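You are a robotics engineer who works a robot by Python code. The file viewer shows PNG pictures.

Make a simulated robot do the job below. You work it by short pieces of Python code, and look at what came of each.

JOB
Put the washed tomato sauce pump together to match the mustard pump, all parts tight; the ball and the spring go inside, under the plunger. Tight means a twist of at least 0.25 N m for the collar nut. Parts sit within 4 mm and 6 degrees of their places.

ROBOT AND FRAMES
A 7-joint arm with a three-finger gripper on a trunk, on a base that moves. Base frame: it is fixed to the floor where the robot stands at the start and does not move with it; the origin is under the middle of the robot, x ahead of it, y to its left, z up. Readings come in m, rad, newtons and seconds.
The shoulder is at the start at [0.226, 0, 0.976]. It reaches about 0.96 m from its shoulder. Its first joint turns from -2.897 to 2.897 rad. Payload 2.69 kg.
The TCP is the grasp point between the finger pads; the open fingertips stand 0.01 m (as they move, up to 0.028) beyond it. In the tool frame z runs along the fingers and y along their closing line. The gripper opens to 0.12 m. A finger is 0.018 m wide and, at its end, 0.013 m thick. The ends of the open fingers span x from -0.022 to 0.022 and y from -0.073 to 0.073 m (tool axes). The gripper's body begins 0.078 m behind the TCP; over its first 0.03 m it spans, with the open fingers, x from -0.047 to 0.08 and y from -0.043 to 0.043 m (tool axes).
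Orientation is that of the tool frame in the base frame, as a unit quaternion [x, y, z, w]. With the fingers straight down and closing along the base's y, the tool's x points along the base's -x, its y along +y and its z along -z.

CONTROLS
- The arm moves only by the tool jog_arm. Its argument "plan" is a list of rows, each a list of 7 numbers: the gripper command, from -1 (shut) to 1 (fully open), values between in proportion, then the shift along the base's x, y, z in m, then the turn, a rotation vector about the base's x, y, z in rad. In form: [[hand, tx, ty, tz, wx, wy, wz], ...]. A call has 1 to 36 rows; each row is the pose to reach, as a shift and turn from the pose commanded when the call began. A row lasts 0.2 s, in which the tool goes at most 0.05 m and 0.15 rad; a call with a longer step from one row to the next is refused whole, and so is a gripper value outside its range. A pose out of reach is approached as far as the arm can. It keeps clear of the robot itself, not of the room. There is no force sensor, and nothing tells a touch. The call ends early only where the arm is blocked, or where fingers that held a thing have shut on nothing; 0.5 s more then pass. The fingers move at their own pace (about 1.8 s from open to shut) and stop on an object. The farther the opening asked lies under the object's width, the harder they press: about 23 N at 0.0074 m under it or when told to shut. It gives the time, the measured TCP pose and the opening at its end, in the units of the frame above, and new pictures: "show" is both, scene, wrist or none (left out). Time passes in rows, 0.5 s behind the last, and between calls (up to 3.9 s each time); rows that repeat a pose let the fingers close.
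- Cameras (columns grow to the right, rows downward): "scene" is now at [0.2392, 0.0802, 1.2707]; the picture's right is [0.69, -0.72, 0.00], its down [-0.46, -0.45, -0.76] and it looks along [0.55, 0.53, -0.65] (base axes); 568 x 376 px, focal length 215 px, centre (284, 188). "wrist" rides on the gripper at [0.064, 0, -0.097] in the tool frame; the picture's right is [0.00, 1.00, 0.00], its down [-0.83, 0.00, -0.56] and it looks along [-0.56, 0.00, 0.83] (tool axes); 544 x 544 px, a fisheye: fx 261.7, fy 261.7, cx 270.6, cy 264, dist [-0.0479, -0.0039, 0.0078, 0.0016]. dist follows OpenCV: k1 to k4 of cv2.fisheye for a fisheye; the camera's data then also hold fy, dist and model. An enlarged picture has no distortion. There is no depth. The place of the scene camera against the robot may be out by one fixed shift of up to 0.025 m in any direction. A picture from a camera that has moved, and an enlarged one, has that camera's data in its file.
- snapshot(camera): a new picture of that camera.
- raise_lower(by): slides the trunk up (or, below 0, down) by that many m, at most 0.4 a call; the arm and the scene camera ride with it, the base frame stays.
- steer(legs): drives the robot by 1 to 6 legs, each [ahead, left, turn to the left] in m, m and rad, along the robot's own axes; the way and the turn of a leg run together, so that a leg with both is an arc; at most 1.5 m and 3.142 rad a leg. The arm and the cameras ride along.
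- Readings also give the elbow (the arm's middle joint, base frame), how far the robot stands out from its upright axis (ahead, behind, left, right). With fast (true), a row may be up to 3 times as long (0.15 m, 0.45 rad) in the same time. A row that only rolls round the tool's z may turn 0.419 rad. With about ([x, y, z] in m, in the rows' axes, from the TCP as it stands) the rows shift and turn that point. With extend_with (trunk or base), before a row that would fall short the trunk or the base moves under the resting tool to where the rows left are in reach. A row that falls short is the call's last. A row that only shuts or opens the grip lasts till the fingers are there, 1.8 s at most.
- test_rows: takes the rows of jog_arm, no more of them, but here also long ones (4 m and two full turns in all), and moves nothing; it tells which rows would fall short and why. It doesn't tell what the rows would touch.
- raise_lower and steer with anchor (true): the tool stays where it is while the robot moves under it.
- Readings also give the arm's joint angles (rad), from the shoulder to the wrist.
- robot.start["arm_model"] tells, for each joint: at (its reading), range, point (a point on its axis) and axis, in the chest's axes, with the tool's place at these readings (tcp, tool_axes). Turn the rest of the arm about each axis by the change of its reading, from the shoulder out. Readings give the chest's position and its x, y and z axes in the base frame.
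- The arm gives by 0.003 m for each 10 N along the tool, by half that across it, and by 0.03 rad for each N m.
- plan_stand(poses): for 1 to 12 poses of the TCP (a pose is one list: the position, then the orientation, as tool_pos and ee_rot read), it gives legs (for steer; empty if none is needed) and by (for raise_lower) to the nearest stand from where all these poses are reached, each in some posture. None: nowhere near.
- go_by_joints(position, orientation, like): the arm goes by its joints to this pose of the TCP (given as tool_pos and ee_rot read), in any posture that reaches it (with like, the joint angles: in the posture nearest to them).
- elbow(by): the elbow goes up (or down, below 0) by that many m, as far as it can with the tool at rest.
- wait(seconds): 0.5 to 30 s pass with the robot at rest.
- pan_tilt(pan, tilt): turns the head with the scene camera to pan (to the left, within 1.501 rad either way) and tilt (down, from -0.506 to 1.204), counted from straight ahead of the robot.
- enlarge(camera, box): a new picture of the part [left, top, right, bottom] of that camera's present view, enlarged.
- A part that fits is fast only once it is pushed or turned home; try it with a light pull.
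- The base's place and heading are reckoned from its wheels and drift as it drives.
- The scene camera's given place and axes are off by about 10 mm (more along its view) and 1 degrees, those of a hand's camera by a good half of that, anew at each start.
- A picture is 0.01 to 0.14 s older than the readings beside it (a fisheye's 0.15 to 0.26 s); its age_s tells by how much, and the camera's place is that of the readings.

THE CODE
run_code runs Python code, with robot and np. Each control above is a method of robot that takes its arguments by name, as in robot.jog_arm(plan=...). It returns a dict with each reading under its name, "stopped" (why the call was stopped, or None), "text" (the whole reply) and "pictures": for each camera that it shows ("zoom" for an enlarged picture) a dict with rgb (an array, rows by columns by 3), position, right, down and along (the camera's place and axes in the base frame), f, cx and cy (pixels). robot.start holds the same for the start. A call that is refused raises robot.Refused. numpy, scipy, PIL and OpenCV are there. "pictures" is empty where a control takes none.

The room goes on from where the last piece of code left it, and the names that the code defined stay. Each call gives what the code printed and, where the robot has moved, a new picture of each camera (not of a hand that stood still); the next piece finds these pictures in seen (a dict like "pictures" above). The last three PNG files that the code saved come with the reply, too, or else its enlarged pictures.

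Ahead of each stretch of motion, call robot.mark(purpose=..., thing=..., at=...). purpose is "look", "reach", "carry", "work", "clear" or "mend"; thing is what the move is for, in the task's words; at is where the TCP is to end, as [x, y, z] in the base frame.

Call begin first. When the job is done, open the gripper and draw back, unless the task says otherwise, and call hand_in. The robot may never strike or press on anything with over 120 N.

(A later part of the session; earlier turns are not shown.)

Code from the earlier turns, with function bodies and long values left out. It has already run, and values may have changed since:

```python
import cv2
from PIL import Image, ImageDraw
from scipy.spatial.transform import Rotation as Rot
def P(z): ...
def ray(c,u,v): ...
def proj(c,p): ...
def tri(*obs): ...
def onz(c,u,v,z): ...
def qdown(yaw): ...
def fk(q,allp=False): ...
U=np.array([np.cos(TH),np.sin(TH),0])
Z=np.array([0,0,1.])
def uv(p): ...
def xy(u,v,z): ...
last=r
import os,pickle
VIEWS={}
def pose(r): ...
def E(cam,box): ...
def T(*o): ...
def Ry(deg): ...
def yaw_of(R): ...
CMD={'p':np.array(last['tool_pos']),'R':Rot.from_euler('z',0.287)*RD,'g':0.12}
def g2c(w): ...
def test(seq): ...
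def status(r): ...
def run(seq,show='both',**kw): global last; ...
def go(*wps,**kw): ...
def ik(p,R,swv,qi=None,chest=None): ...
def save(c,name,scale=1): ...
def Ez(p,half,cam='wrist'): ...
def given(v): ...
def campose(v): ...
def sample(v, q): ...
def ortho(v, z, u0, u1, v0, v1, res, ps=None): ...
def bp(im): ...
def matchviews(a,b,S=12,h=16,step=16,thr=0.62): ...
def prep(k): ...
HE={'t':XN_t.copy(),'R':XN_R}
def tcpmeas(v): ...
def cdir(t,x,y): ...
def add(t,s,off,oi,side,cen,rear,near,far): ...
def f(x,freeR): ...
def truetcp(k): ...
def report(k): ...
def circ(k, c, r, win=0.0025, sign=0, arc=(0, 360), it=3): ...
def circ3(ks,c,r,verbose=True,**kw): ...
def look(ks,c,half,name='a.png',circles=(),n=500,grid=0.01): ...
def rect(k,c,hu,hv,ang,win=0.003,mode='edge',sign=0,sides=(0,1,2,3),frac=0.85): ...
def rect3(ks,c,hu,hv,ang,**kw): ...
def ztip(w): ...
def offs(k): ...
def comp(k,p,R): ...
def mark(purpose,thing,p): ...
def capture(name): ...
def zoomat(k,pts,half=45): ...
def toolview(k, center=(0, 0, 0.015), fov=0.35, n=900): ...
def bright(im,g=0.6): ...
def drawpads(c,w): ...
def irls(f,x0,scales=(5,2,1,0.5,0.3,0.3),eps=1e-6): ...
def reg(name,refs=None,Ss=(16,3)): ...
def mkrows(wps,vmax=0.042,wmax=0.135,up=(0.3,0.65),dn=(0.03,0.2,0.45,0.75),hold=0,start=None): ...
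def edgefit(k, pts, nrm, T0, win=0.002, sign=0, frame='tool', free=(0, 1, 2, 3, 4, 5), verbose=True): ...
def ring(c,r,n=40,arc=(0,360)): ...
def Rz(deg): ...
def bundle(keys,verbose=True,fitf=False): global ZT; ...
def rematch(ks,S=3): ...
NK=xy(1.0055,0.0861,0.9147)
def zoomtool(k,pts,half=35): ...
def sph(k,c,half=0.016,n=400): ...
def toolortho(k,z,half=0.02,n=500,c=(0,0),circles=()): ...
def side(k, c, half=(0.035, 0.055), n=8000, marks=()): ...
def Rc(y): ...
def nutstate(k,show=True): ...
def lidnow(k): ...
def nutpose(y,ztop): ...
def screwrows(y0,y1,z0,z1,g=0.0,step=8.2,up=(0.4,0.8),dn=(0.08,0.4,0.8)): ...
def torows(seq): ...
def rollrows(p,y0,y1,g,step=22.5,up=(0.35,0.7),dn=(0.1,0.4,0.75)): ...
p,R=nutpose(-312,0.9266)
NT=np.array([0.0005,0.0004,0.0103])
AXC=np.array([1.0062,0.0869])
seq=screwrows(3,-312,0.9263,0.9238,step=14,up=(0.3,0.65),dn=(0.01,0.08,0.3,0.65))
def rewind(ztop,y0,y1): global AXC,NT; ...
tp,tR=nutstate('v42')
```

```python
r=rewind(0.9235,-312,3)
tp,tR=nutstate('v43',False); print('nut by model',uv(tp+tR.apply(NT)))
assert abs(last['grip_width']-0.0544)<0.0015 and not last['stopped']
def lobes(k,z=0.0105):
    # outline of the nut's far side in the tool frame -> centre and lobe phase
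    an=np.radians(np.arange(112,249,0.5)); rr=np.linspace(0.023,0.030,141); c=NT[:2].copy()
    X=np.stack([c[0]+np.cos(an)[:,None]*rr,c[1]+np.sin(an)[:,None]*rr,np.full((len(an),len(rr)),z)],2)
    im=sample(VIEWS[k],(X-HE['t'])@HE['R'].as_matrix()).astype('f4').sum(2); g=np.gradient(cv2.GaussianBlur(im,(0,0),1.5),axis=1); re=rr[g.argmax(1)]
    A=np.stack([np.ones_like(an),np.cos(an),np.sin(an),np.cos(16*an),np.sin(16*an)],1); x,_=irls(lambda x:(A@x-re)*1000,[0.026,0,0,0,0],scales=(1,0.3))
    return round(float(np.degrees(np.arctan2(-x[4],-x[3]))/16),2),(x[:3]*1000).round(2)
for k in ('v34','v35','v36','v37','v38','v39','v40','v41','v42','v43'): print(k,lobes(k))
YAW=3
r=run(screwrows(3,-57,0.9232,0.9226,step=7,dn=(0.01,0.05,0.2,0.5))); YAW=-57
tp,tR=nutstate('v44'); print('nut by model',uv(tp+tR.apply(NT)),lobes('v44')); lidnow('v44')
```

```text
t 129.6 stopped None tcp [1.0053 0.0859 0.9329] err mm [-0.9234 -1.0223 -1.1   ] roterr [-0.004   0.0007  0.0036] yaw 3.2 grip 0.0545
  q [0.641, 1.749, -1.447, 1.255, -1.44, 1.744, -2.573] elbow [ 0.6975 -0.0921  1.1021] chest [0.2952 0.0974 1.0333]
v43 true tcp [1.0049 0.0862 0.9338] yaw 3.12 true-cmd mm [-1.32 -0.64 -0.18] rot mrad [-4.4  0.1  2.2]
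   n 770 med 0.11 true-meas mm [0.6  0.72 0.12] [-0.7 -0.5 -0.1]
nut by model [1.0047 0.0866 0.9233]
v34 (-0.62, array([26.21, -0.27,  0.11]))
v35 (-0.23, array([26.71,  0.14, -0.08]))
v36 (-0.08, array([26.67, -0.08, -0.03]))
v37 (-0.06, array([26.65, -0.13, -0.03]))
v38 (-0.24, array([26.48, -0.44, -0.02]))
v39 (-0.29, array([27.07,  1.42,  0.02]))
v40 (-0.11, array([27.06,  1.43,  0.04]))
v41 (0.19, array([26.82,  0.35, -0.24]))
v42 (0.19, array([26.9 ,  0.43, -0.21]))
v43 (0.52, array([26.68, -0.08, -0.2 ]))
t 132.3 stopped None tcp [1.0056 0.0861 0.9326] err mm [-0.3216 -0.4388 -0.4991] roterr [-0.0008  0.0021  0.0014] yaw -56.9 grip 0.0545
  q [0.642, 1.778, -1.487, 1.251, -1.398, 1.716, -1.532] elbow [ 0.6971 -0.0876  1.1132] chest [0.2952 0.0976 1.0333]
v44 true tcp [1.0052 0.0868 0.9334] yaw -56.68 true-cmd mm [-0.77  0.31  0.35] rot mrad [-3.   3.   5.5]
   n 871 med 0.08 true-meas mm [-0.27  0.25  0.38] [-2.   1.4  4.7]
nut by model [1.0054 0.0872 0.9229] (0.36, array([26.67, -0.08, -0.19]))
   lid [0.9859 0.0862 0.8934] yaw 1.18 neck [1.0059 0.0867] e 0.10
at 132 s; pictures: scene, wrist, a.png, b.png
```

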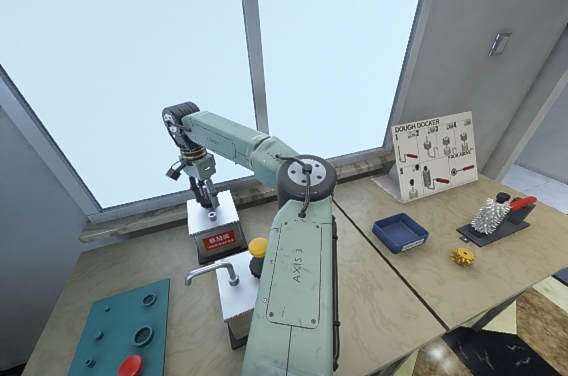

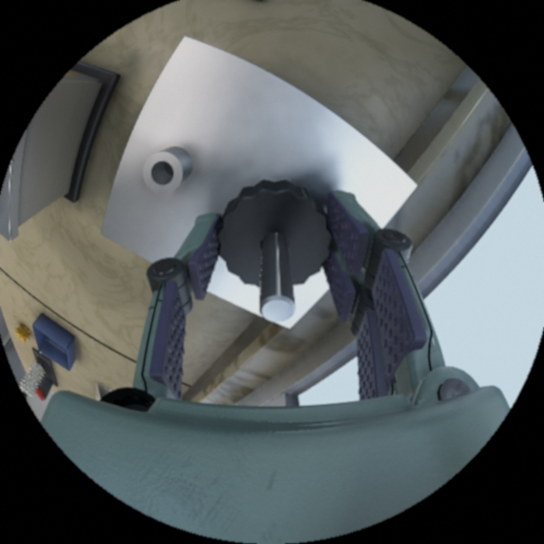

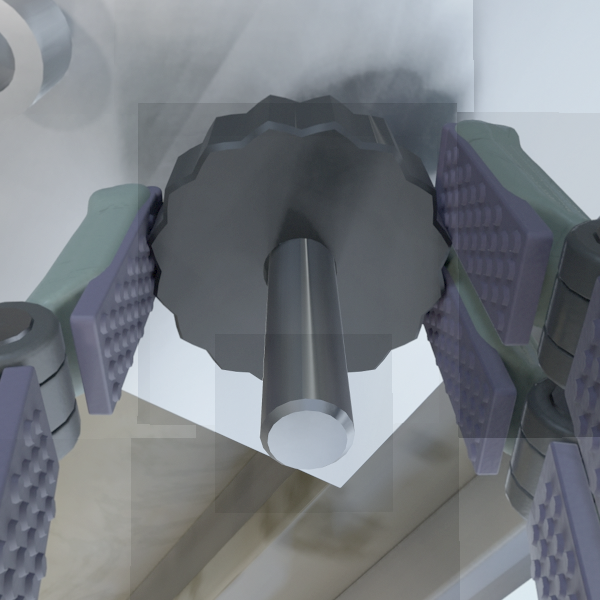

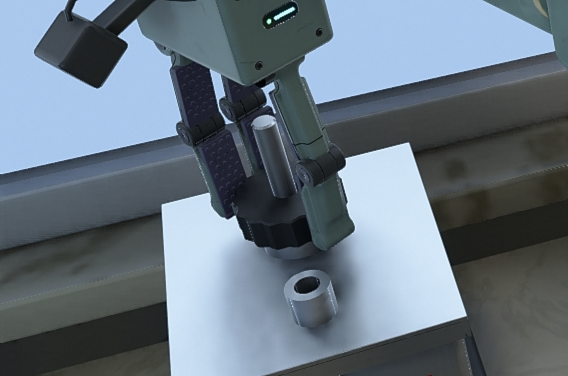

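```python
NV=45; ZC=0.9226
def stepturn(d,step=6):
    global YAW,NV,ZC
    z1=ZC-0.002*d/360
    r=run(screwrows(YAW,YAW-d,ZC,z1,step=step,up=(0.5,),dn=(0.02,0.15,0.5))); YAW-=d; ZC=z1
    k='v%d'%NV; NV+=1
    tp,tR=nutstate(k); ph=lobes(k); lp_,lR_=lidnow(k); ly=np.degrees((lR_*Rz(180).inv()).as_rotvec()[2])
    ye=(tcpmeas(VIEWS[k])[1]*CMD['R'].inv()).as_rotvec()[2]
    print('>>> YAW',YAW,'yaw err mrad %.1f'%(ye*1000),'lobes',ph,'nut',uv(tp+tR.apply(NT)))
    return ye,ph[0],ly
for i in range(6):
    ye,ph,ly=stepturn(30)
    if ye>0.007 or abs(ph-0.4)>1.2 or abs(ly-1.15)>0.7 or abs(last['grip_width']-0.0545)>0.0004 or last['stopped']: break
```

```text
t 134.0 stopped None tcp [1.0051 0.0857 0.9324] err mm [-0.6891 -0.9632 -0.5327] roterr [ 0.0012  0.003  -0.0014] yaw -87.1 grip 0.0545
  q [0.646, 1.778, -1.489, 1.255, -1.395, 1.712, -1.007] elbow [ 0.6945 -0.0931  1.109 ] chest [0.2951 0.0975 1.0333]
v45 true tcp [1.0048 0.0866 0.9334] yaw -86.35 true-cmd mm [-1.03 -0.06  0.44] rot mrad [-0.3  2.6 11.3]
   n 1154 med 0.08 true-meas mm [0.48 0.52 0.47] [-1.4  0.1 11.9]
   lid [0.9853 0.0861 0.8934] yaw 1.11 neck [1.0053 0.0865] e 0.11
>>> YAW -87 yaw err mrad -0.6 lobes (0.42, array([26.68, -0.06, -0.19])) nut [1.0051 0.0868 0.9229]
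t 135.7 stopped None tcp [1.0057 0.0858 0.9317] err mm [-0.0645 -1.0484 -1.0664] roterr [0.0017 0.0021 0.0027] yaw -116.8 grip 0.0545
  q [0.648, 1.796, -1.513, 1.255, -1.37, 1.693, -0.489] elbow [ 0.6933 -0.0907  1.1172] chest [0.2953 0.0975 1.0333]
v46 true tcp [1.0053 0.0864 0.9333] yaw -116.21 true-cmd mm [-0.47 -0.45  0.52] rot mrad [ 0.5  1.2 13.9]
   n 1046 med 0.09 true-meas mm [0.16 0.66 1.33] [-0.8  0.3 12.5]
   lid [0.9855 0.086  0.8934] yaw 0.70 neck [1.0055 0.0862] e 0.16
>>> YAW -117 yaw err mrad 1.4 lobes (0.41, array([26.67, -0.06, -0.21])) nut [1.0057 0.0865 0.9228]
t 137.4 stopped None tcp [1.0066 0.0864 0.9326] err mm [ 0.779  -0.7141 -0.0002] roterr [ 0.0003 -0.0012  0.0218] yaw -145.7 grip 0.0543
  q [0.649, 1.815, -1.541, 1.255, -1.347, 1.669, 0.012] elbow [ 0.6944 -0.0873  1.1208] chest [0.2958 0.0978 1.034 ]
v47 true tcp [1.0069 0.0874 0.9328] yaw -145.32 true-cmd mm [1.1  0.32 0.22] rot mrad [-0.2 -4.  29.4]
   n 931 med 0.12 true-meas mm [0.78 0.71 0.15] [-1.1 -0.4  8.7]
   lid [0.986  0.0857 0.8934] yaw 0.57 neck [1.006  0.0859] e 0.06
>>> YAW -147 yaw err mrad 20.7 lobes (9.92, array([27.53, -0.78,  0.31])) nut [1.0073 0.0872 0.9223]
at 137 s; pictures: scene, wrist, a.png, b.png
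```

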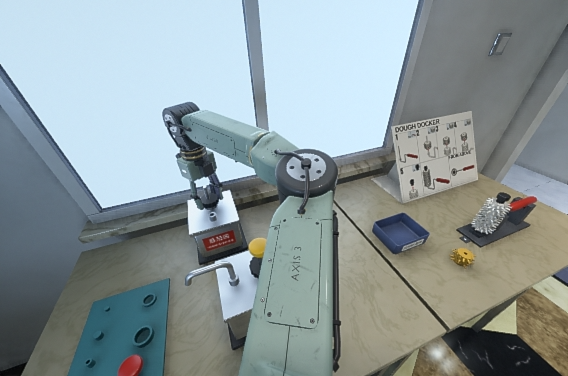

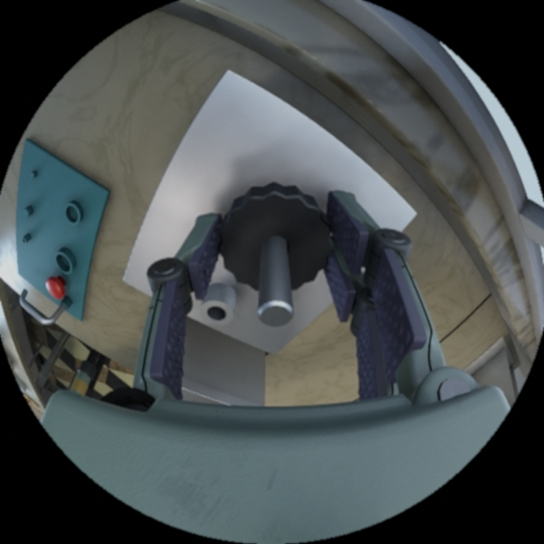

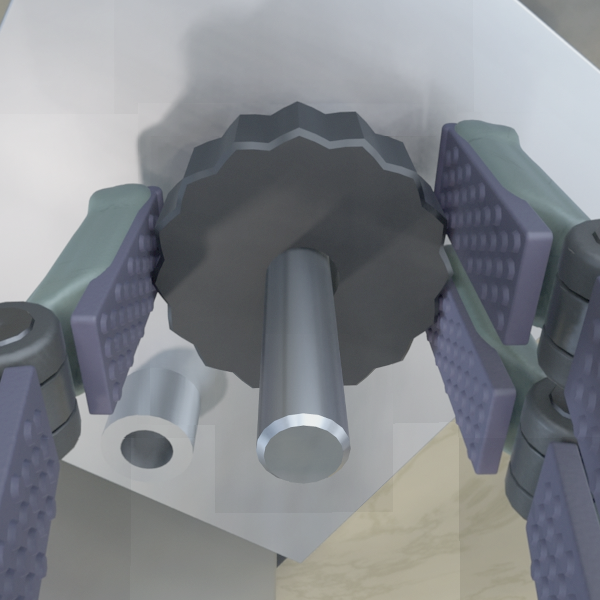

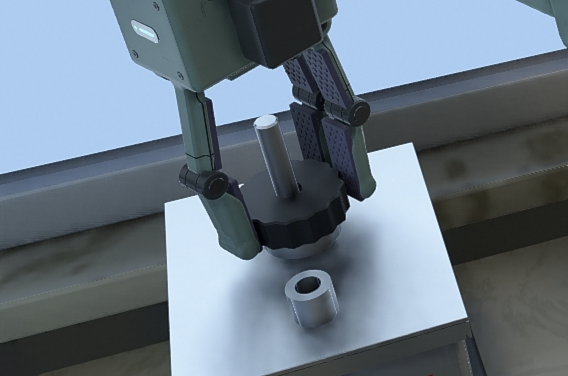

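```python
def plane(k,o,d,s0,s1,z0,z1,n=5000,gam=0.8):
    p,R=campose(VIEWS[k]); ss=np.arange(s0,s1,1/n); zs=np.arange(z1,z0,-1/n); D=xy(d[0],d[1],0)
    im=bright(sample(VIEWS[k],(xy(o[0],o[1],0)+ss[None,:,None]*D+zs[:,None,None]*Z-p)@R.as_matrix()),gam).copy()
    for z_ in np.arange(np.ceil(z0*100)/100,z1,0.01):
        y=int((z1-z_)*n); cv2.putText(im,'%.2f'%z_,(2,y+4),0,0.4,(255,0,0),1)
        for s in np.arange(np.ceil(s0*100)/100,s1,0.01): cv2.circle(im,(int((s-s0)*n),y),2 if abs(s)<1e-6 else 1,(255,0,0),-1)
    cv2.putText(im,k,(60,18),0,0.6,(255,0,0),2); return im
save(np.hstack([plane(k,(0.6445,0.280),(0.008,1),-0.02,0.10,0.755,0.865,4000) for k in ('v0','v27','v47')]),'a.png')
save(np.hstack([plane(k,(0.7218,0.063),(-0.012,1),-0.02,0.10,0.885,0.995,4000) for k in ('v2','v15','v29')]),'b.png')
look(['v0','v1','v13'],(0.645,0.28,0.787),0.02,'c.png',[0.006,0.0105])
```

```text
at 137 s; pictures: a.png, b.png, c.png
```

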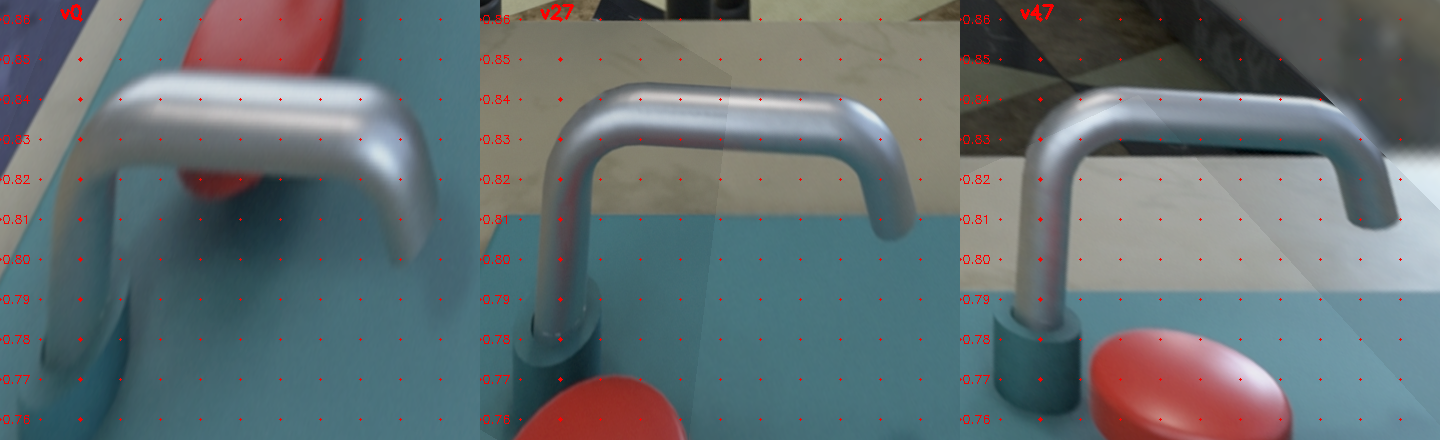

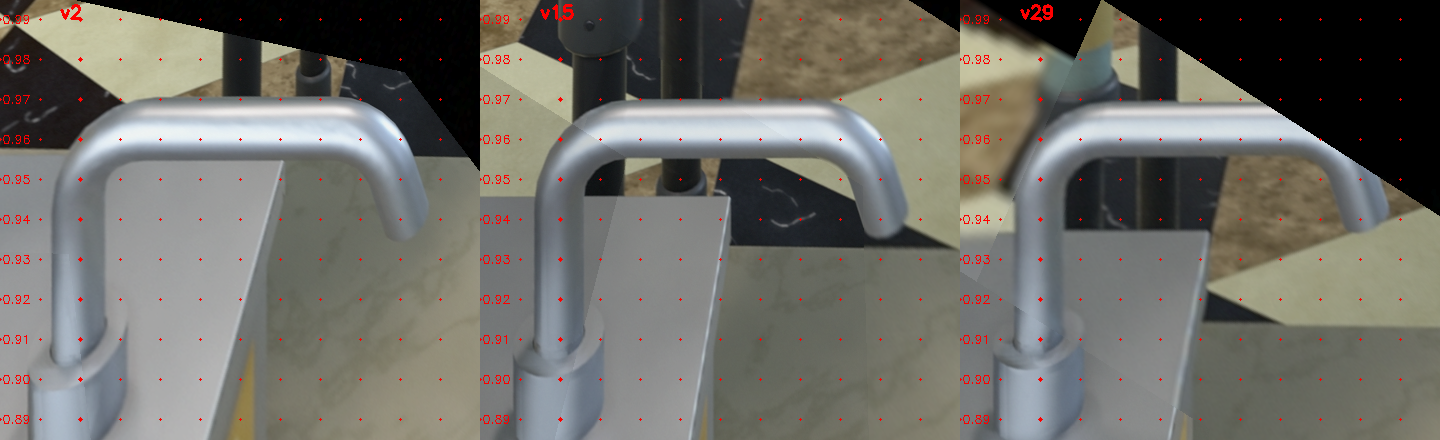

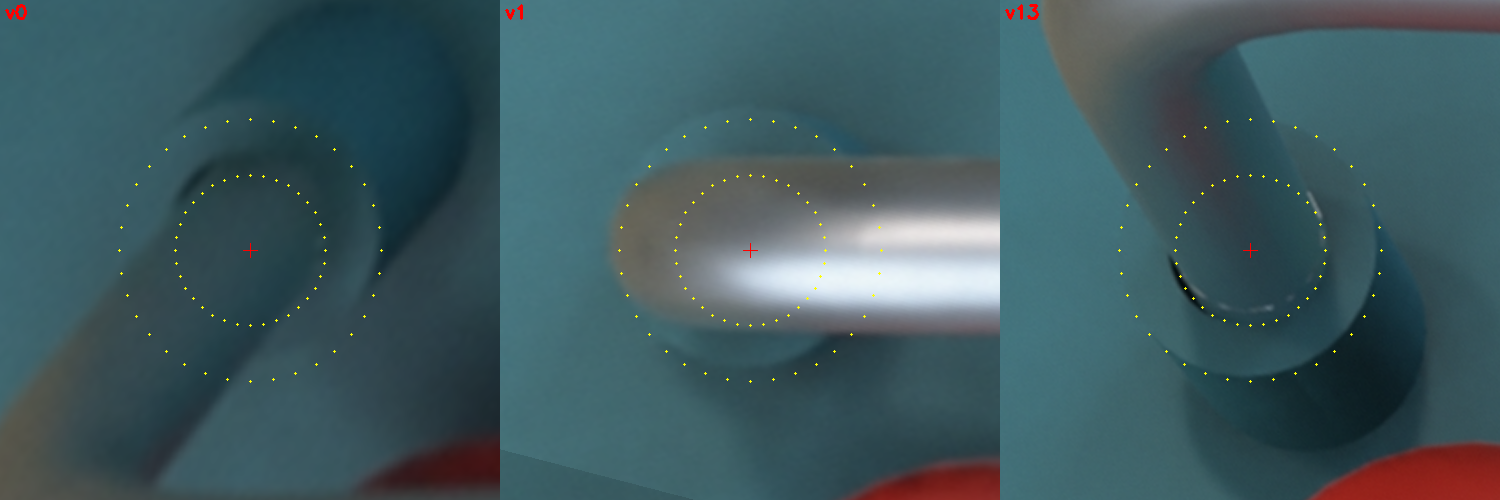

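```python
HS=0.072
def spoutline(z0=0.026):
    c=[];t=[]
    for z_ in np.linspace(z0,0.050,14): c.append((0,0,z_));t.append((0,0,1))
    for s in np.linspace(0.024,0.056,16): c.append((s,0,HS));t.append((1,0,0))
    return np.array(c,float),np.array(t,float)
def tubefit(ks,T0,C,Tn,win=0.002,r=0.006,frame='world',free=range(6),cams=None,prior=0):
    p,R=T0; free=list(free)
    for n in range(3):
        ob=[]
        for k in ks:
            v=VIEWS[k]; cp,cR=campose(v) if frame=='world' else (HE['t'],HE['R'])
            X=R.apply(C)+p; T_=R.apply(Tn); N=np.cross(T_,X-cp); N/=np.linalg.norm(N,axis=1)[:,None]
            for s in (1,-1):
                G=X[:,None]+(s*(r+np.linspace(-win,win,61)))[None,:,None]*N[:,None]
                im=sample(v,(G-cp)@cR.as_matrix()).astype('f4'); g=np.gradient(cv2.GaussianBlur(im,(0,0),sigmaX=2,sigmaY=0.8),axis=1)
                j=np.linalg.norm(g,axis=2)[:,3:-3].argmax(1)+3; Y=G[np.arange(len(C)),j]
                pn=np.cross(T_,Y-cp); pn/=np.linalg.norm(pn,axis=1)[:,None]; ob.append((cp,pn,s))
        def full(y): x=np.zeros(6);x[free]=y;return x
        def f(y):
            x=full(y); X=(Rot.from_rotvec(x[3:])*R).apply(C)+p+x[:3]; return np.concatenate([(((X-cp)*pn).sum(1)+s*r)*1000 for cp,pn,s in ob]+[y*prior])
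        y,res=irls(f,np.zeros(len(free)),scales=(1,0.3,0.15)); x=full(y); p=p+x[:3];R=Rot.from_rotvec(x[3:])*R; win=max(win*0.6,0.0008)
    return p,R,float(np.median(np.abs(res)))
def spo(p,R,e=0): print('foot',uv(p),'axis',uv(R.apply(Z)),'dir',uv(R.apply([1,0,0])),'corner',uv(p+R.apply([0,0,HS])),'e %.2f'%e)
SC,ST=spoutline()
Rs0=Rz(89.6)*Rot.from_rotvec([0,0.045,0])
for ks in (['v0','v13','v14','v27','v28'],['v0','v27','v47','v37','v23','v22']):
    sp,sR,e=tubefit(ks,(xy(0.6442,0.2792,0.7655),Rs0),SC,ST); spo(sp,sR,e)
sp,sR,e=tubefit(['v0','v13','v14','v27','v23','v22','v18','v19'],(sp,sR),SC,ST); spo(sp,sR,e)
mp,mR,e=tubefit(['v2','v15','v29','v16','v1'],(xy(0.7218,0.063,0.8908),Rz(90.7)),SC,ST); spo(mp,mR,e)
knob,rk=circ3(['v1','v13','v14'],(0.683,0.299,0.787),0.021,win=0.002)
look(['v1','v13','v14'],(0.683,0.299,0.789),0.03,'a.png',[0.021])
```

```text
foot [0.6441 0.2785 0.7658] axis [0.0015 0.0617 0.9981] dir [ 0.0061  0.9981 -0.0617] corner [0.6442 0.2829 0.8377] e 0.09
foot [0.6441 0.2785 0.7657] axis [-0.0013  0.0614  0.9981] dir [ 0.0073  0.9981 -0.0614] corner [0.644  0.2829 0.8376] e 0.10
foot [0.6439 0.2785 0.7657] axis [0.0039 0.0599 0.9982] dir [ 0.0059  0.9982 -0.0599] corner [0.6442 0.2828 0.8376] e 0.09
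foot [0.7216 0.0626 0.8907] axis [-0.005  -0.0008  1.    ] dir [-0.0102  0.9999  0.0007] corner [0.7213 0.0625 0.9627] e 0.10
c [0.6828 0.2989 0.7929] D 41.09 res [-0.02  0.18  0.25  0.01 -0.09 -0.14  0.02 -0.09 -0.12] fit [0.08, 0.12, 0.14]
at 137 s; pictures: a.png
```

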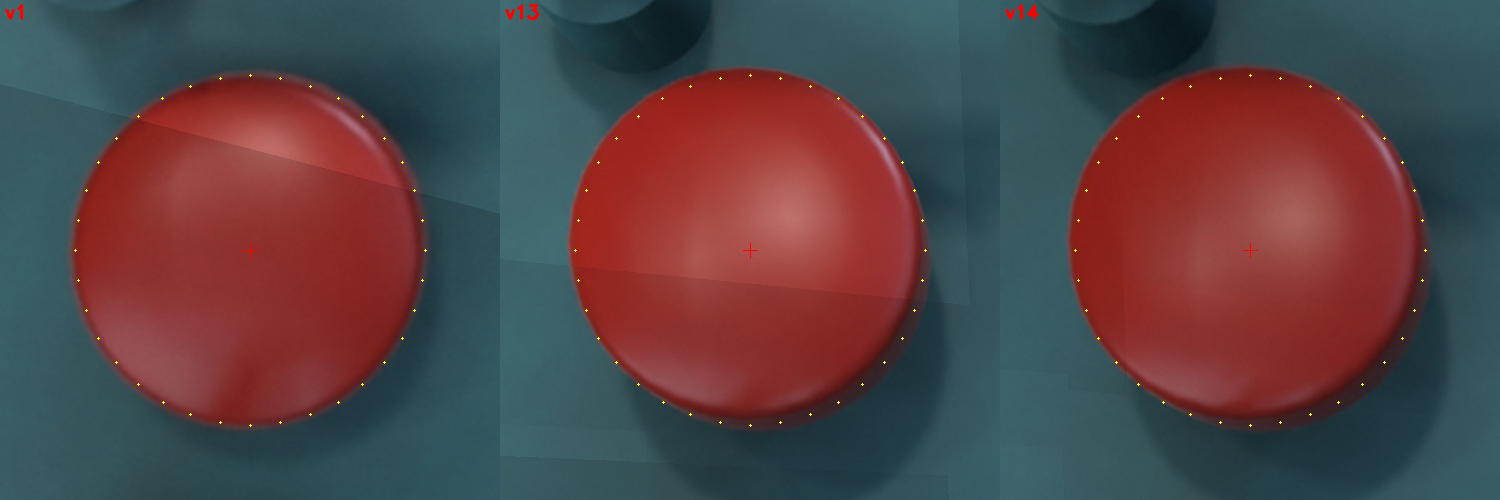

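```python
p=CMD['p'];R=CMD['R']
# tool in spout frame: x along the run, z down the riser
TSR=Rot.from_matrix(np.array([[1,0,0],[0,-1,0],[0,0,-1.]])); TSP=np.array([0.0065,0,0.0606])
Rs=sR*TSR; psp=sp+sR.apply(TSP); sax=sR.apply(Z); print(uv(psp),yaw_of(Rs))
Rsc=Rot.from_rotvec(xy(0.003,-0.002,0))*Rs
mark('clear','collar nut',p+Z*0.07)
Ro=nutpose(-146,0)[1]
seq=[(p,R,0.064)]; seq+=mkrows([(p+Z*0.068,Ro,0.06)],start=seq[-1],vmax=0.035,dn=(0.05,0.4))
r=run(seq)
v=capture('v50'); zoomat('v50',[(1.006,0.086,0.967),(1.006,0.086,0.922),(0.9405,0.085,0.91)],40); reg('v50'); LW=lidnow('v50')
sc50=Ez(NK+Z*0.02,32,'scene'); save(sc50,'b.png')
mark('reach','spout',psp)
seq=mkrows([(xy(0.96,0.125,1.008),Ry(-138),0.055),(xy(0.76,0.265,0.965),Ry(-103),0.035),(xy(0.66,0.29,0.915),Rsc,0.028),(psp+sax*0.052,Rsc,0.028)])
print(len(seq),test(seq)); r=run(seq)
v=capture('v51'); zoomat('v51',[(0.644,0.30,0.83),(0.644,0.34,0.83),knob],45); reg('v51')
sp2,sR2,e=tubefit(['v0','v13','v14','v27','v23','v22','v18','v19','v51'],(sp,sR),SC,ST); spo(sp2,sR2,e)
save(toolview('v51',(0.01,0,0.05),fov=0.45,n=600),'a.png')
```

```text
[0.6442 0.2887 0.8258] -90.33633190888393
t 139.1 stopped None tcp [1.0043 0.0888 0.9997] err mm [-1.5186  1.6714 -0.9002] roterr [ 0.0039  0.0014 -0.0019] yaw -146.1 grip 0.0603
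  q [0.613, 1.901, -1.492, 1.155, -1.29, 1.77, -0.021] elbow [ 0.6899 -0.0723  1.1538] chest [0.2956 0.0977 1.0341]
v50 true tcp [1.0048 0.0877 0.998 ] yaw -146.10 true-cmd mm [-1.    0.59 -2.59] rot mrad [ 3.1  1.4 -1.7]
   n 1377 med 0.10 true-meas mm [ 0.54 -0.44 -2.27] [-0.5  0.1  1.1]
   lid [0.9861 0.0856 0.8934] yaw 0.57 neck [1.0061 0.0858] e 0.08
15 every row is in reach
t 142.5 stopped None tcp [0.6447 0.2917 0.8761] err mm [ 0.3269 -0.0615 -1.6136] roterr [-0.0038  0.0032  0.0013] yaw -90.3 grip 0.0295
  q [0.525, 1.868, -1.433, 2.375, -1.244, 1.506, 0.272] elbow [ 0.708  -0.0499  1.1413] chest [0.2955 0.0976 1.0341]
v51 true tcp [0.6434 0.2926 0.8772] yaw -90.27 true-cmd mm [-0.97  0.83 -0.55] rot mrad [-3.5  6.   0.9]
   n 402 med 0.10 true-meas mm [-0.07  0.56  0.14] [-0.9  2.1  0.8]
foot [0.6439 0.2785 0.7658] axis [0.0043 0.0601 0.9982] dir [ 0.0065  0.9982 -0.0601] corner [0.6442 0.2829 0.8376] e 0.09
at 143 s; pictures: scene, wrist, b.png, a.png
```

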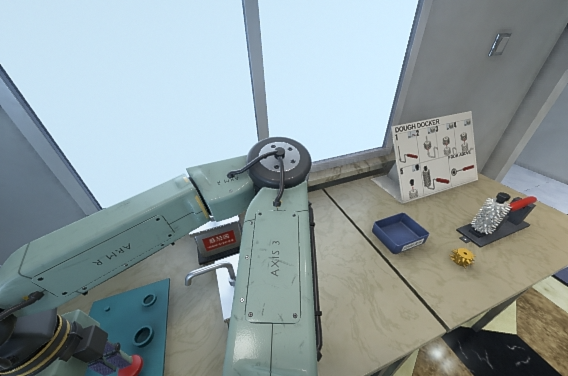

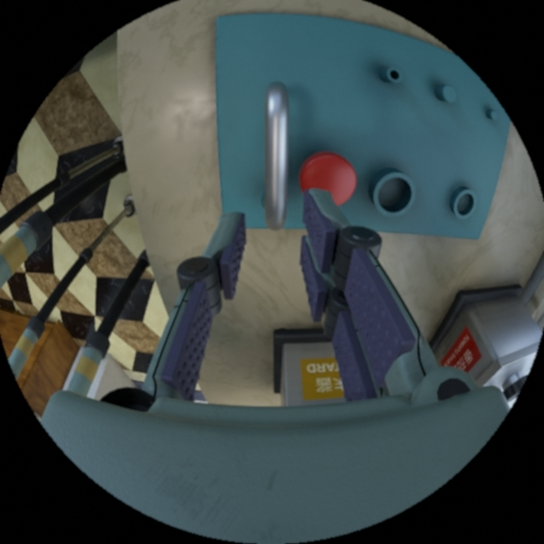

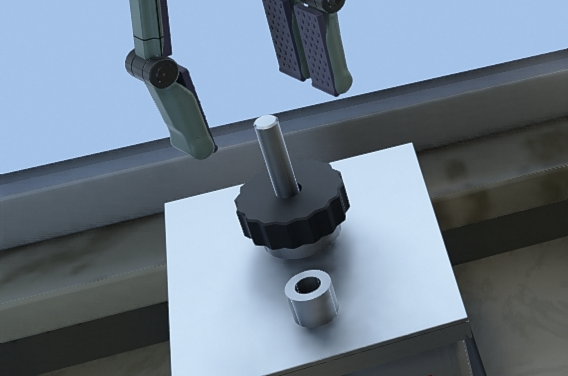

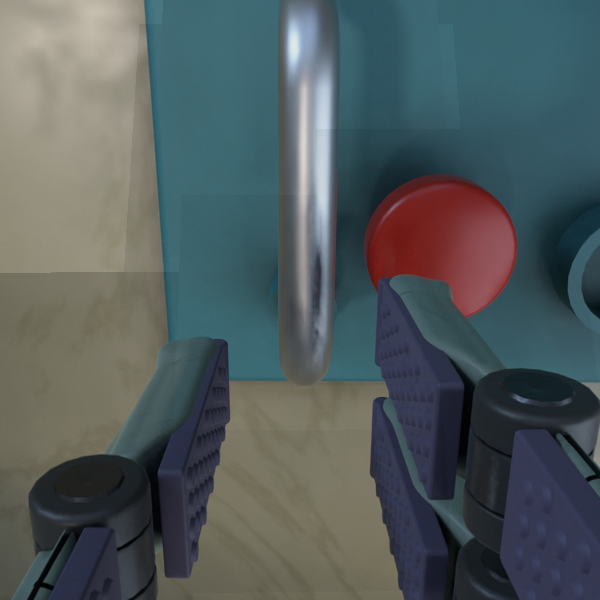

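```python
sp,sR=sp2,sR2; TSP=np.array([0.0065,0,0.0622]); psp=sp+sR.apply(TSP); sax=sR.apply(Z)
p=psp+xy(0.0008,-0.0006,0.0004); R=Rot.from_rotvec(xy(0.003,-0.004,-0.0005))*sR*TSR
r=run(mkrows([(p,R,0.024)],vmax=0.025)+[(p,R,0.0)])
v=capture('v52'); zoomtool('v52',[(0,0,-0.005),(0.03,0,-0.01),(0.065,0,0)],45); reg('v52')
tp,tR=truetcp('v52'); ST0=(tR.inv().apply(sp-tp),tR.inv()*sR); print(ST0[0],(ST0[1]*TSR).as_rotvec())
save(drawpads(toolview('v52',(0.02,0,0.0),fov=0.55,n=800),last['grip_width']),'a.png')
print(circ('v50',(0.941,0.0852,0.9108),0.0063,sign=1,win=0.001))
for k in ('v44','v43','v39'): print(k,circ(k,(0.941,0.0852,0.9108),0.0063,sign=1,win=0.0015))
look(['v50'],(1.006,0.086,0.9675),0.012,'b.png',[0.005,0.006])
```

```text
t 144.6 stopped None tcp [0.6434 0.2873 0.8261] err mm [-1.5698 -0.8742 -1.7584] roterr [-0.0024  0.0033  0.0025] yaw -90.3 grip 0.0118
  q [0.51, 1.81, -1.574, 2.41, -1.391, 1.449, 0.304] elbow [ 0.7144 -0.0471  1.1182] chest [0.2956 0.0977 1.0345]
v52 true tcp [0.6439 0.2884 0.8272] yaw -90.28 true-cmd mm [-1.06  0.27 -0.61] rot mrad [-4.2  1.7  2.3]
   n 165 med 0.14 true-meas mm [0.89 0.65 0.63] [-1.9 -0.5  1.5]
[-0.0061  0.0001  0.062 ] [0.0024 0.0012 0.0016]
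(array([0.9408, 0.085 , 0.9108]), np.float64(0.006272342764631459), 0.020227112365210718)
v44 (array([0.9408, 0.0853, 0.9108]), np.float64(0.006269157370415715), 0.001209411457769611)
v43 (array([0.9405, 0.085 , 0.9108]), np.float64(0.006270861789184679), 0.01870989650678027)
v39 (array([0.9402, 0.085 , 0.9108]), np.float64(0.0062713755999158705), 0.02015497199637931)
at 145 s; pictures: scene, wrist, a.png, b.png
```

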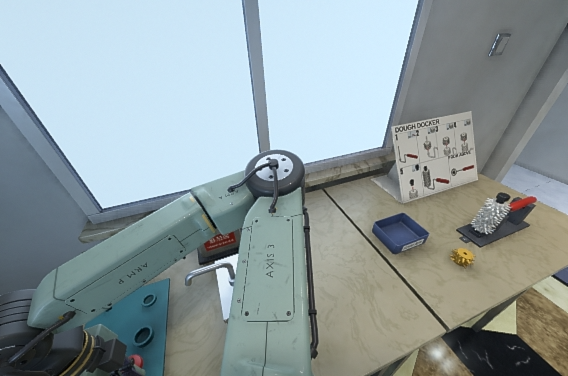

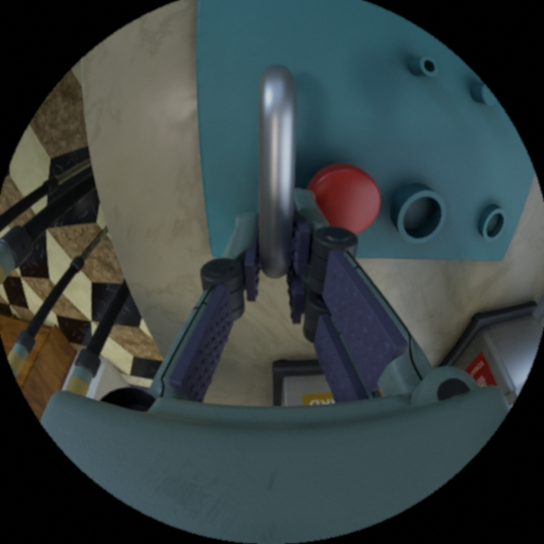

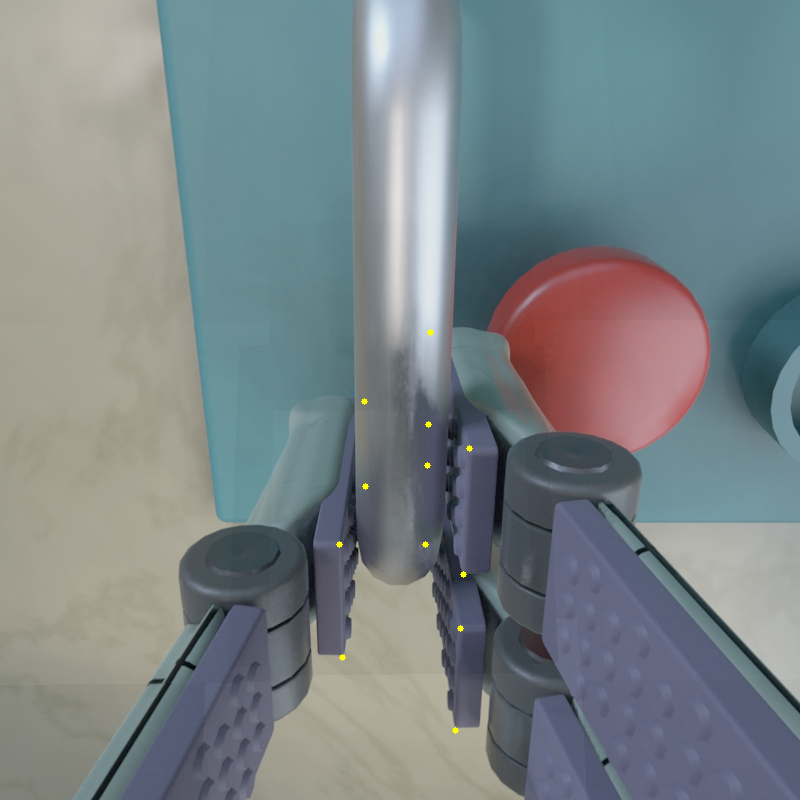

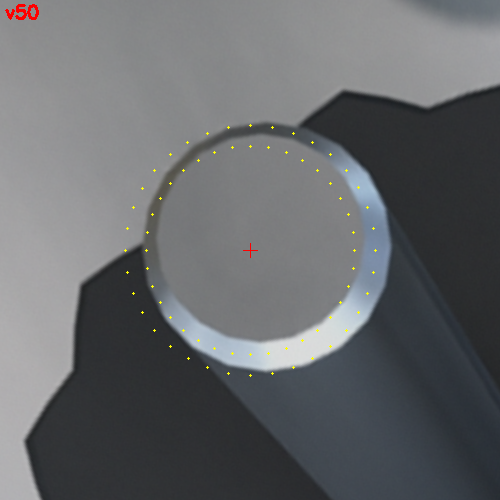

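```python
SOCK=np.array([0.9408,0.0851,0.9108]); FT,FR=ST0
Rt=Rz(180.7)*FR.inv(); pt=xy(*SOCK)+Z*0.004-Rt.apply(FT); print(uv(pt),yaw_of(Rt))
Rtc=Rot.from_rotvec(xy(0.002,0.001,0.002))*Rt; ptc=pt+xy(0.0008,0.0007,0)
p0=CMD['p']; mark('carry','spout',pt-Z*0.024)
seq=mkrows([(p0+sax*0.028,None,None),(p0+sax*0.06+U*0.008,None,None),(xy(0.79,0.255,0.975),Ry(-50),None),(xy(0.905,0.14,1.003),Ry(-12),None),(ptc+Z*0.014,Rtc,None),(ptc,Rtc,None)],vmax=0.035,up=(0.15,0.3,0.5,0.75),dn=(0.02,0.1,0.3,0.5,0.8))
print(len(seq),test(seq)); r=run(seq)
v=capture('v53'); zoomtool('v53',[(0,0,-0.005),(0.03,0,-0.01),(0.065,0,0)],45); reg('v53'); LW=lidnow('v53')
tp,tR=truetcp('v53'); spo(tp+tR.apply(FT),tR*FR); print('socket by lid',uv(LW[0]+LW[1].apply([0.045,0,0])))
save(np.hstack([bright(toolview(k,(0.035,0,-0.008),fov=0.6,n=1000)['rgb'][:,330:670]) for k in ('v52','v53')]),'a.png')
sc53=Ez(xy(*SOCK)+Z*0.025,31,'scene'); save(sc53,'b.png',2)
```

```text
[0.9346 0.0848 0.9768] 0.7921225447894358
21 every row is in reach
t 149.0 stopped None tcp [0.9343 0.0851 0.9759] err mm [-1.1403 -0.3645 -0.8676] roterr [-0.0008 -0.0024 -0.0007] yaw 0.9 grip 0.0118
  q [0.808, 1.829, -1.379, 1.534, -1.314, 1.763, -2.395] elbow [ 0.6557 -0.1326  1.1355] chest [0.2957 0.0971 1.0345]
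v53 true tcp [0.9346 0.0851 0.9781] yaw 0.98 true-cmd mm [-0.8  -0.39  1.36] rot mrad [-1.3 -1.6  1.3]
   n 1298 med 0.10 true-meas mm [0.3  0.38 1.63] [-1.5 -1.4  1.9]
   lid [0.9848 0.0851 0.8934] yaw 0.61 neck [1.0048 0.0853] e 0.10
foot [0.9408 0.0855 0.9162] axis [-0.0006 -0.0007  1.    ] dir [-0.9999 -0.0156 -0.0006] corner [0.9408 0.0854 0.9882] e 0.00
socket by lid [0.9398 0.0846 0.8934]
at 149 s; pictures: scene, wrist, a.png, b.png
```

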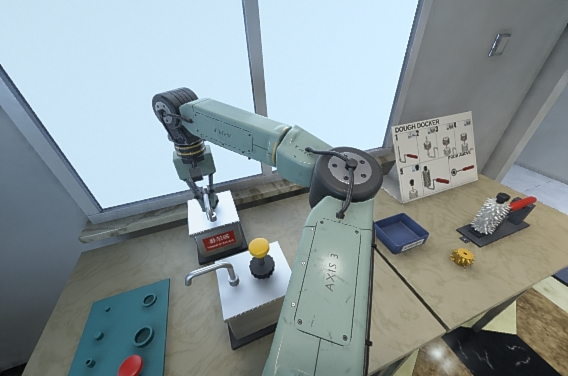

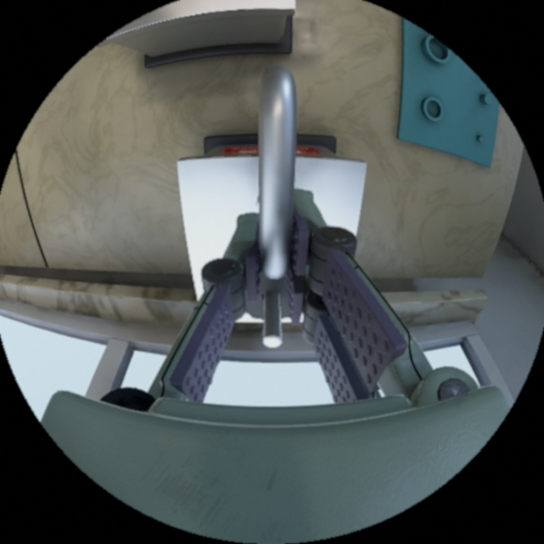

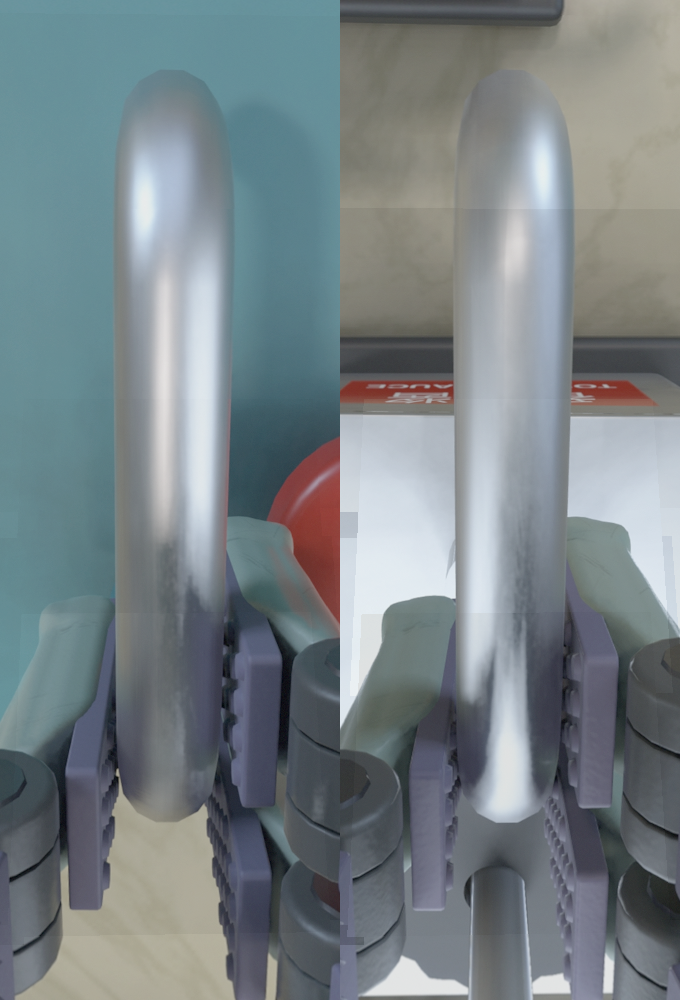

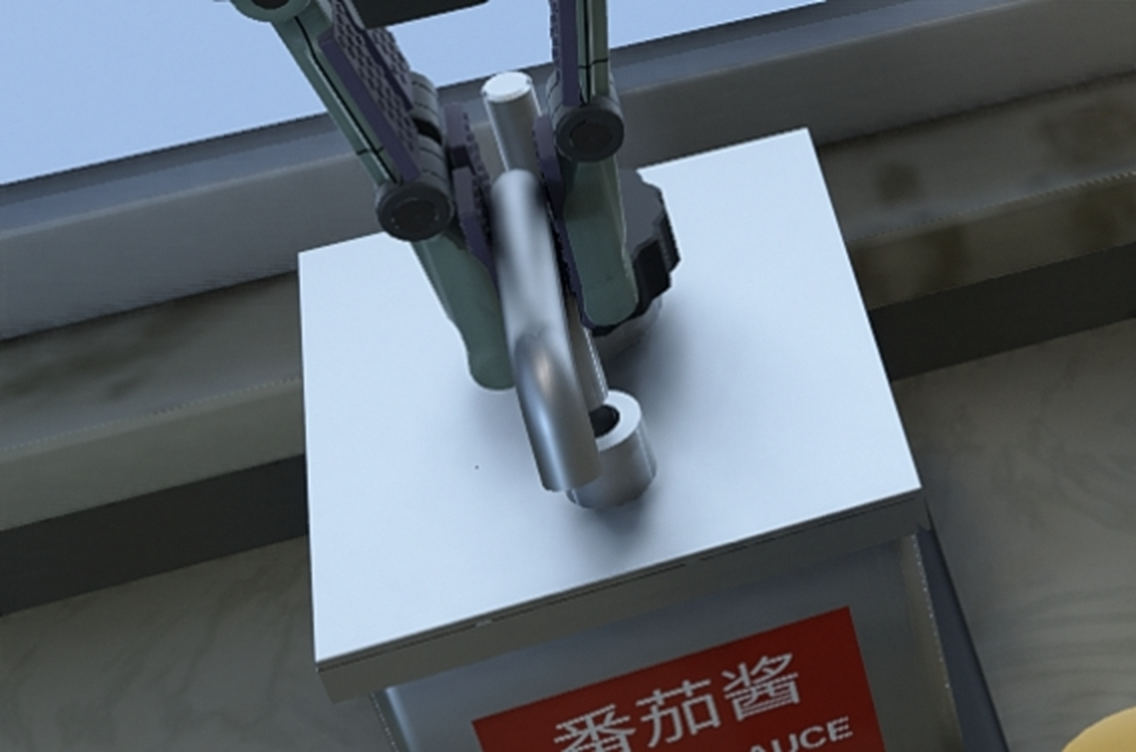

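```python
zoomat('v53',[(1.006,0.086,0.967),(0.908,0.03,0.8934),(0.908,0.14,0.8934)],35)
look(['v50','v53'],(1.0054,0.0864,0.9675),0.012,'a.png',[0.005,0.006],n=400)
ims=[]
for c in ((0.9083,0.0163),(0.9069,0.1533)):
    look(['v50','v53'],(*c,0.8934),0.01,'t.png',n=300); ims.append(np.array(Image.open('t.png')))
os.remove('t.png'); save(np.hstack(ims),'b.png')
# scene camera tied to the lid
L0,LR0=xy(0.9859,0.0856,0.8934),Rz(180.57)
cor=np.array([L0+LR0.apply([a,b,0]) for a,b in ((0.0785,-0.0685),(0.0785,0.0685),(-0.0785,0.0685),(-0.0785,-0.0685))]+[xy(1.0054,0.0864,0.9675)])
px=np.array([(315,663),(920,487),(806,128),(299,252),(507,86)])/2
def scam(c,x):
    Rr=Rot.from_rotvec(x[3:]); return dict(c,position=c['position']+x[:3],right=Rr.apply(c['right']),down=Rr.apply(c['down']),along=Rr.apply(c['along']))
xs,res=irls(lambda x:np.r_[(proj(scam(sc53,x),cor)-px).ravel(),x[:3]*20],np.zeros(6),scales=(5,2)); print(xs,res.round(2))
c=scam(sc53,xs); S=6; im=cv2.resize(sc53['rgb'],None,fx=S,fy=S,interpolation=cv2.INTER_CUBIC)
ft=tp+tR.apply(FT)
for cc,r_,col in ((xy(*SOCK),0.0063,(255,0,0)),(xy(*SOCK),0.011,(255,0,0)),(ft,0.006,(255,255,0)),(ft+Z*0.015,0.006,(255,255,0))):
    for x,y in proj(c,ring(cc,r_,30)[0]): cv2.circle(im,(int(x*S),int(y*S)),1,col,-1)
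save(im[150*S:270*S,240*S:360*S],'c.png')
```

```text
[ 0.0067 -0.0148 -0.0118  0.0389  0.0102  0.0026] [ 0.13 -0.47  0.03  0.39  0.22 -0.33 -0.22  0.35 -0.15  0.07  0.13 -0.3
 -0.24]
at 149 s; pictures: a.png, b.png, c.png
```

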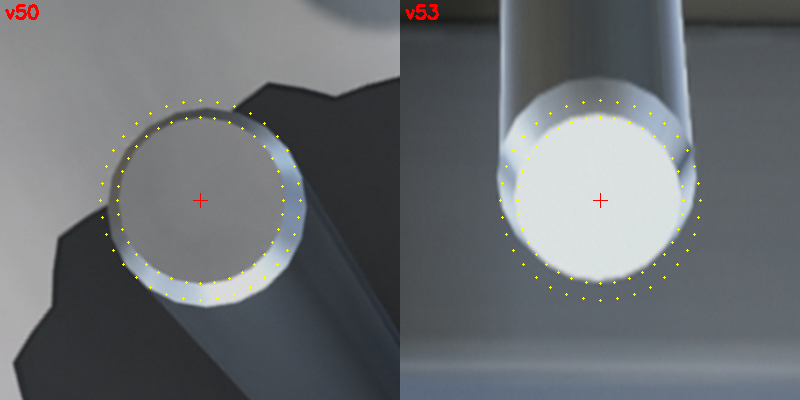

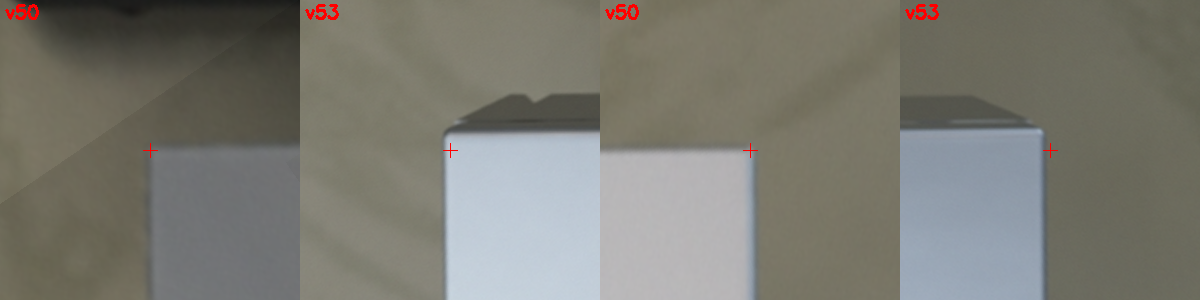

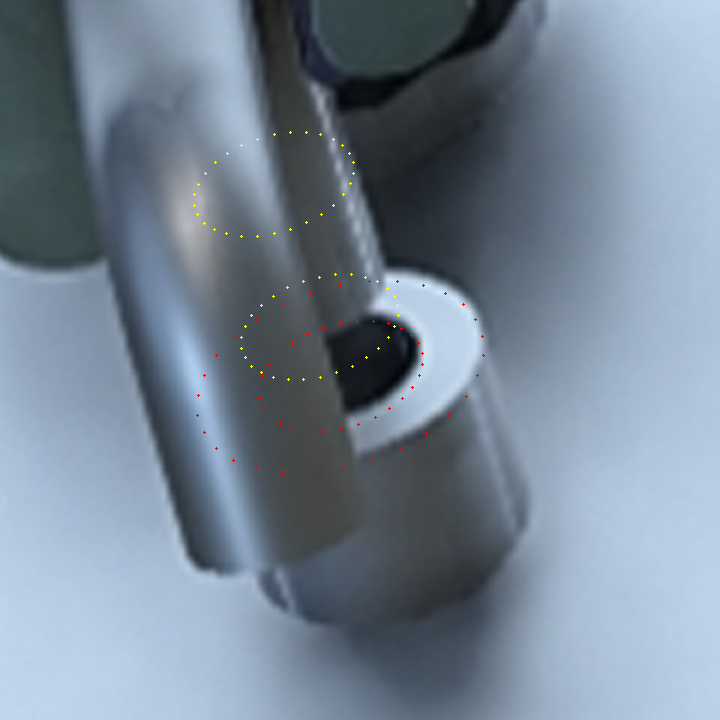

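```python
p=CMD['p']+xy(-0.0008,-0.0007,0); R=CMD['R']
r=go((p-Z*0.004,R,None),(p-Z*0.016,R,None),vmax=0.006,dn=(0.1,0.5))
def spstate(k):
    v=capture(k); zoomtool(k,[(0,0,-0.005),(0.03,0,-0.01),(0.065,0,0)],45); reg(k); LW=lidnow(k)
    tp,tR=truetcp(k); spo(tp+tR.apply(FT),tR*FR); print('socket by lid',uv(LW[0]+LW[1].apply([0.045,0,0])))
    save(np.hstack([bright(toolview(j,(0.035,0,-0.008),fov=0.6,n=800)['rgb'][:,260:540]) for j in ('v53',k)]),'a.png')
    v['sc']=Ez(xy(*SOCK)+Z*0.025,31,'scene'); save(v['sc'],'b.png')
spstate('v54')
```

```text
t 150.3 stopped None tcp [0.9339 0.0849 0.9602] err mm [-0.7156  0.1375 -0.5676] roterr [-0.0008 -0.0024 -0.0007] yaw 0.9 grip 0.0118
  q [0.819, 1.806, -1.396, 1.56, -1.332, 1.74, -2.386] elbow [ 0.6546 -0.1373  1.126 ] chest [0.2957 0.0971 1.0345]
v54 true tcp [0.9338 0.0843 0.9617] yaw 0.90 true-cmd mm [-0.78 -0.44  0.96] rot mrad [-1.1 -1.2 -0. ]
   n 1223 med 0.10 true-meas mm [ 0.67 -0.2   1.03] [-1.7 -0.1  0.1]
   lid [0.9848 0.0852 0.8934] yaw 0.68 neck [1.0048 0.0854] e 0.13
foot [0.94   0.0847 0.8998] axis [-0.0002 -0.0009  1.    ] dir [-0.9999 -0.0142 -0.0002] corner [0.94   0.0847 0.9718] e 0.00
socket by lid [0.9398 0.0846 0.8934]
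at 150 s; pictures: scene, wrist, a.png, b.png
```

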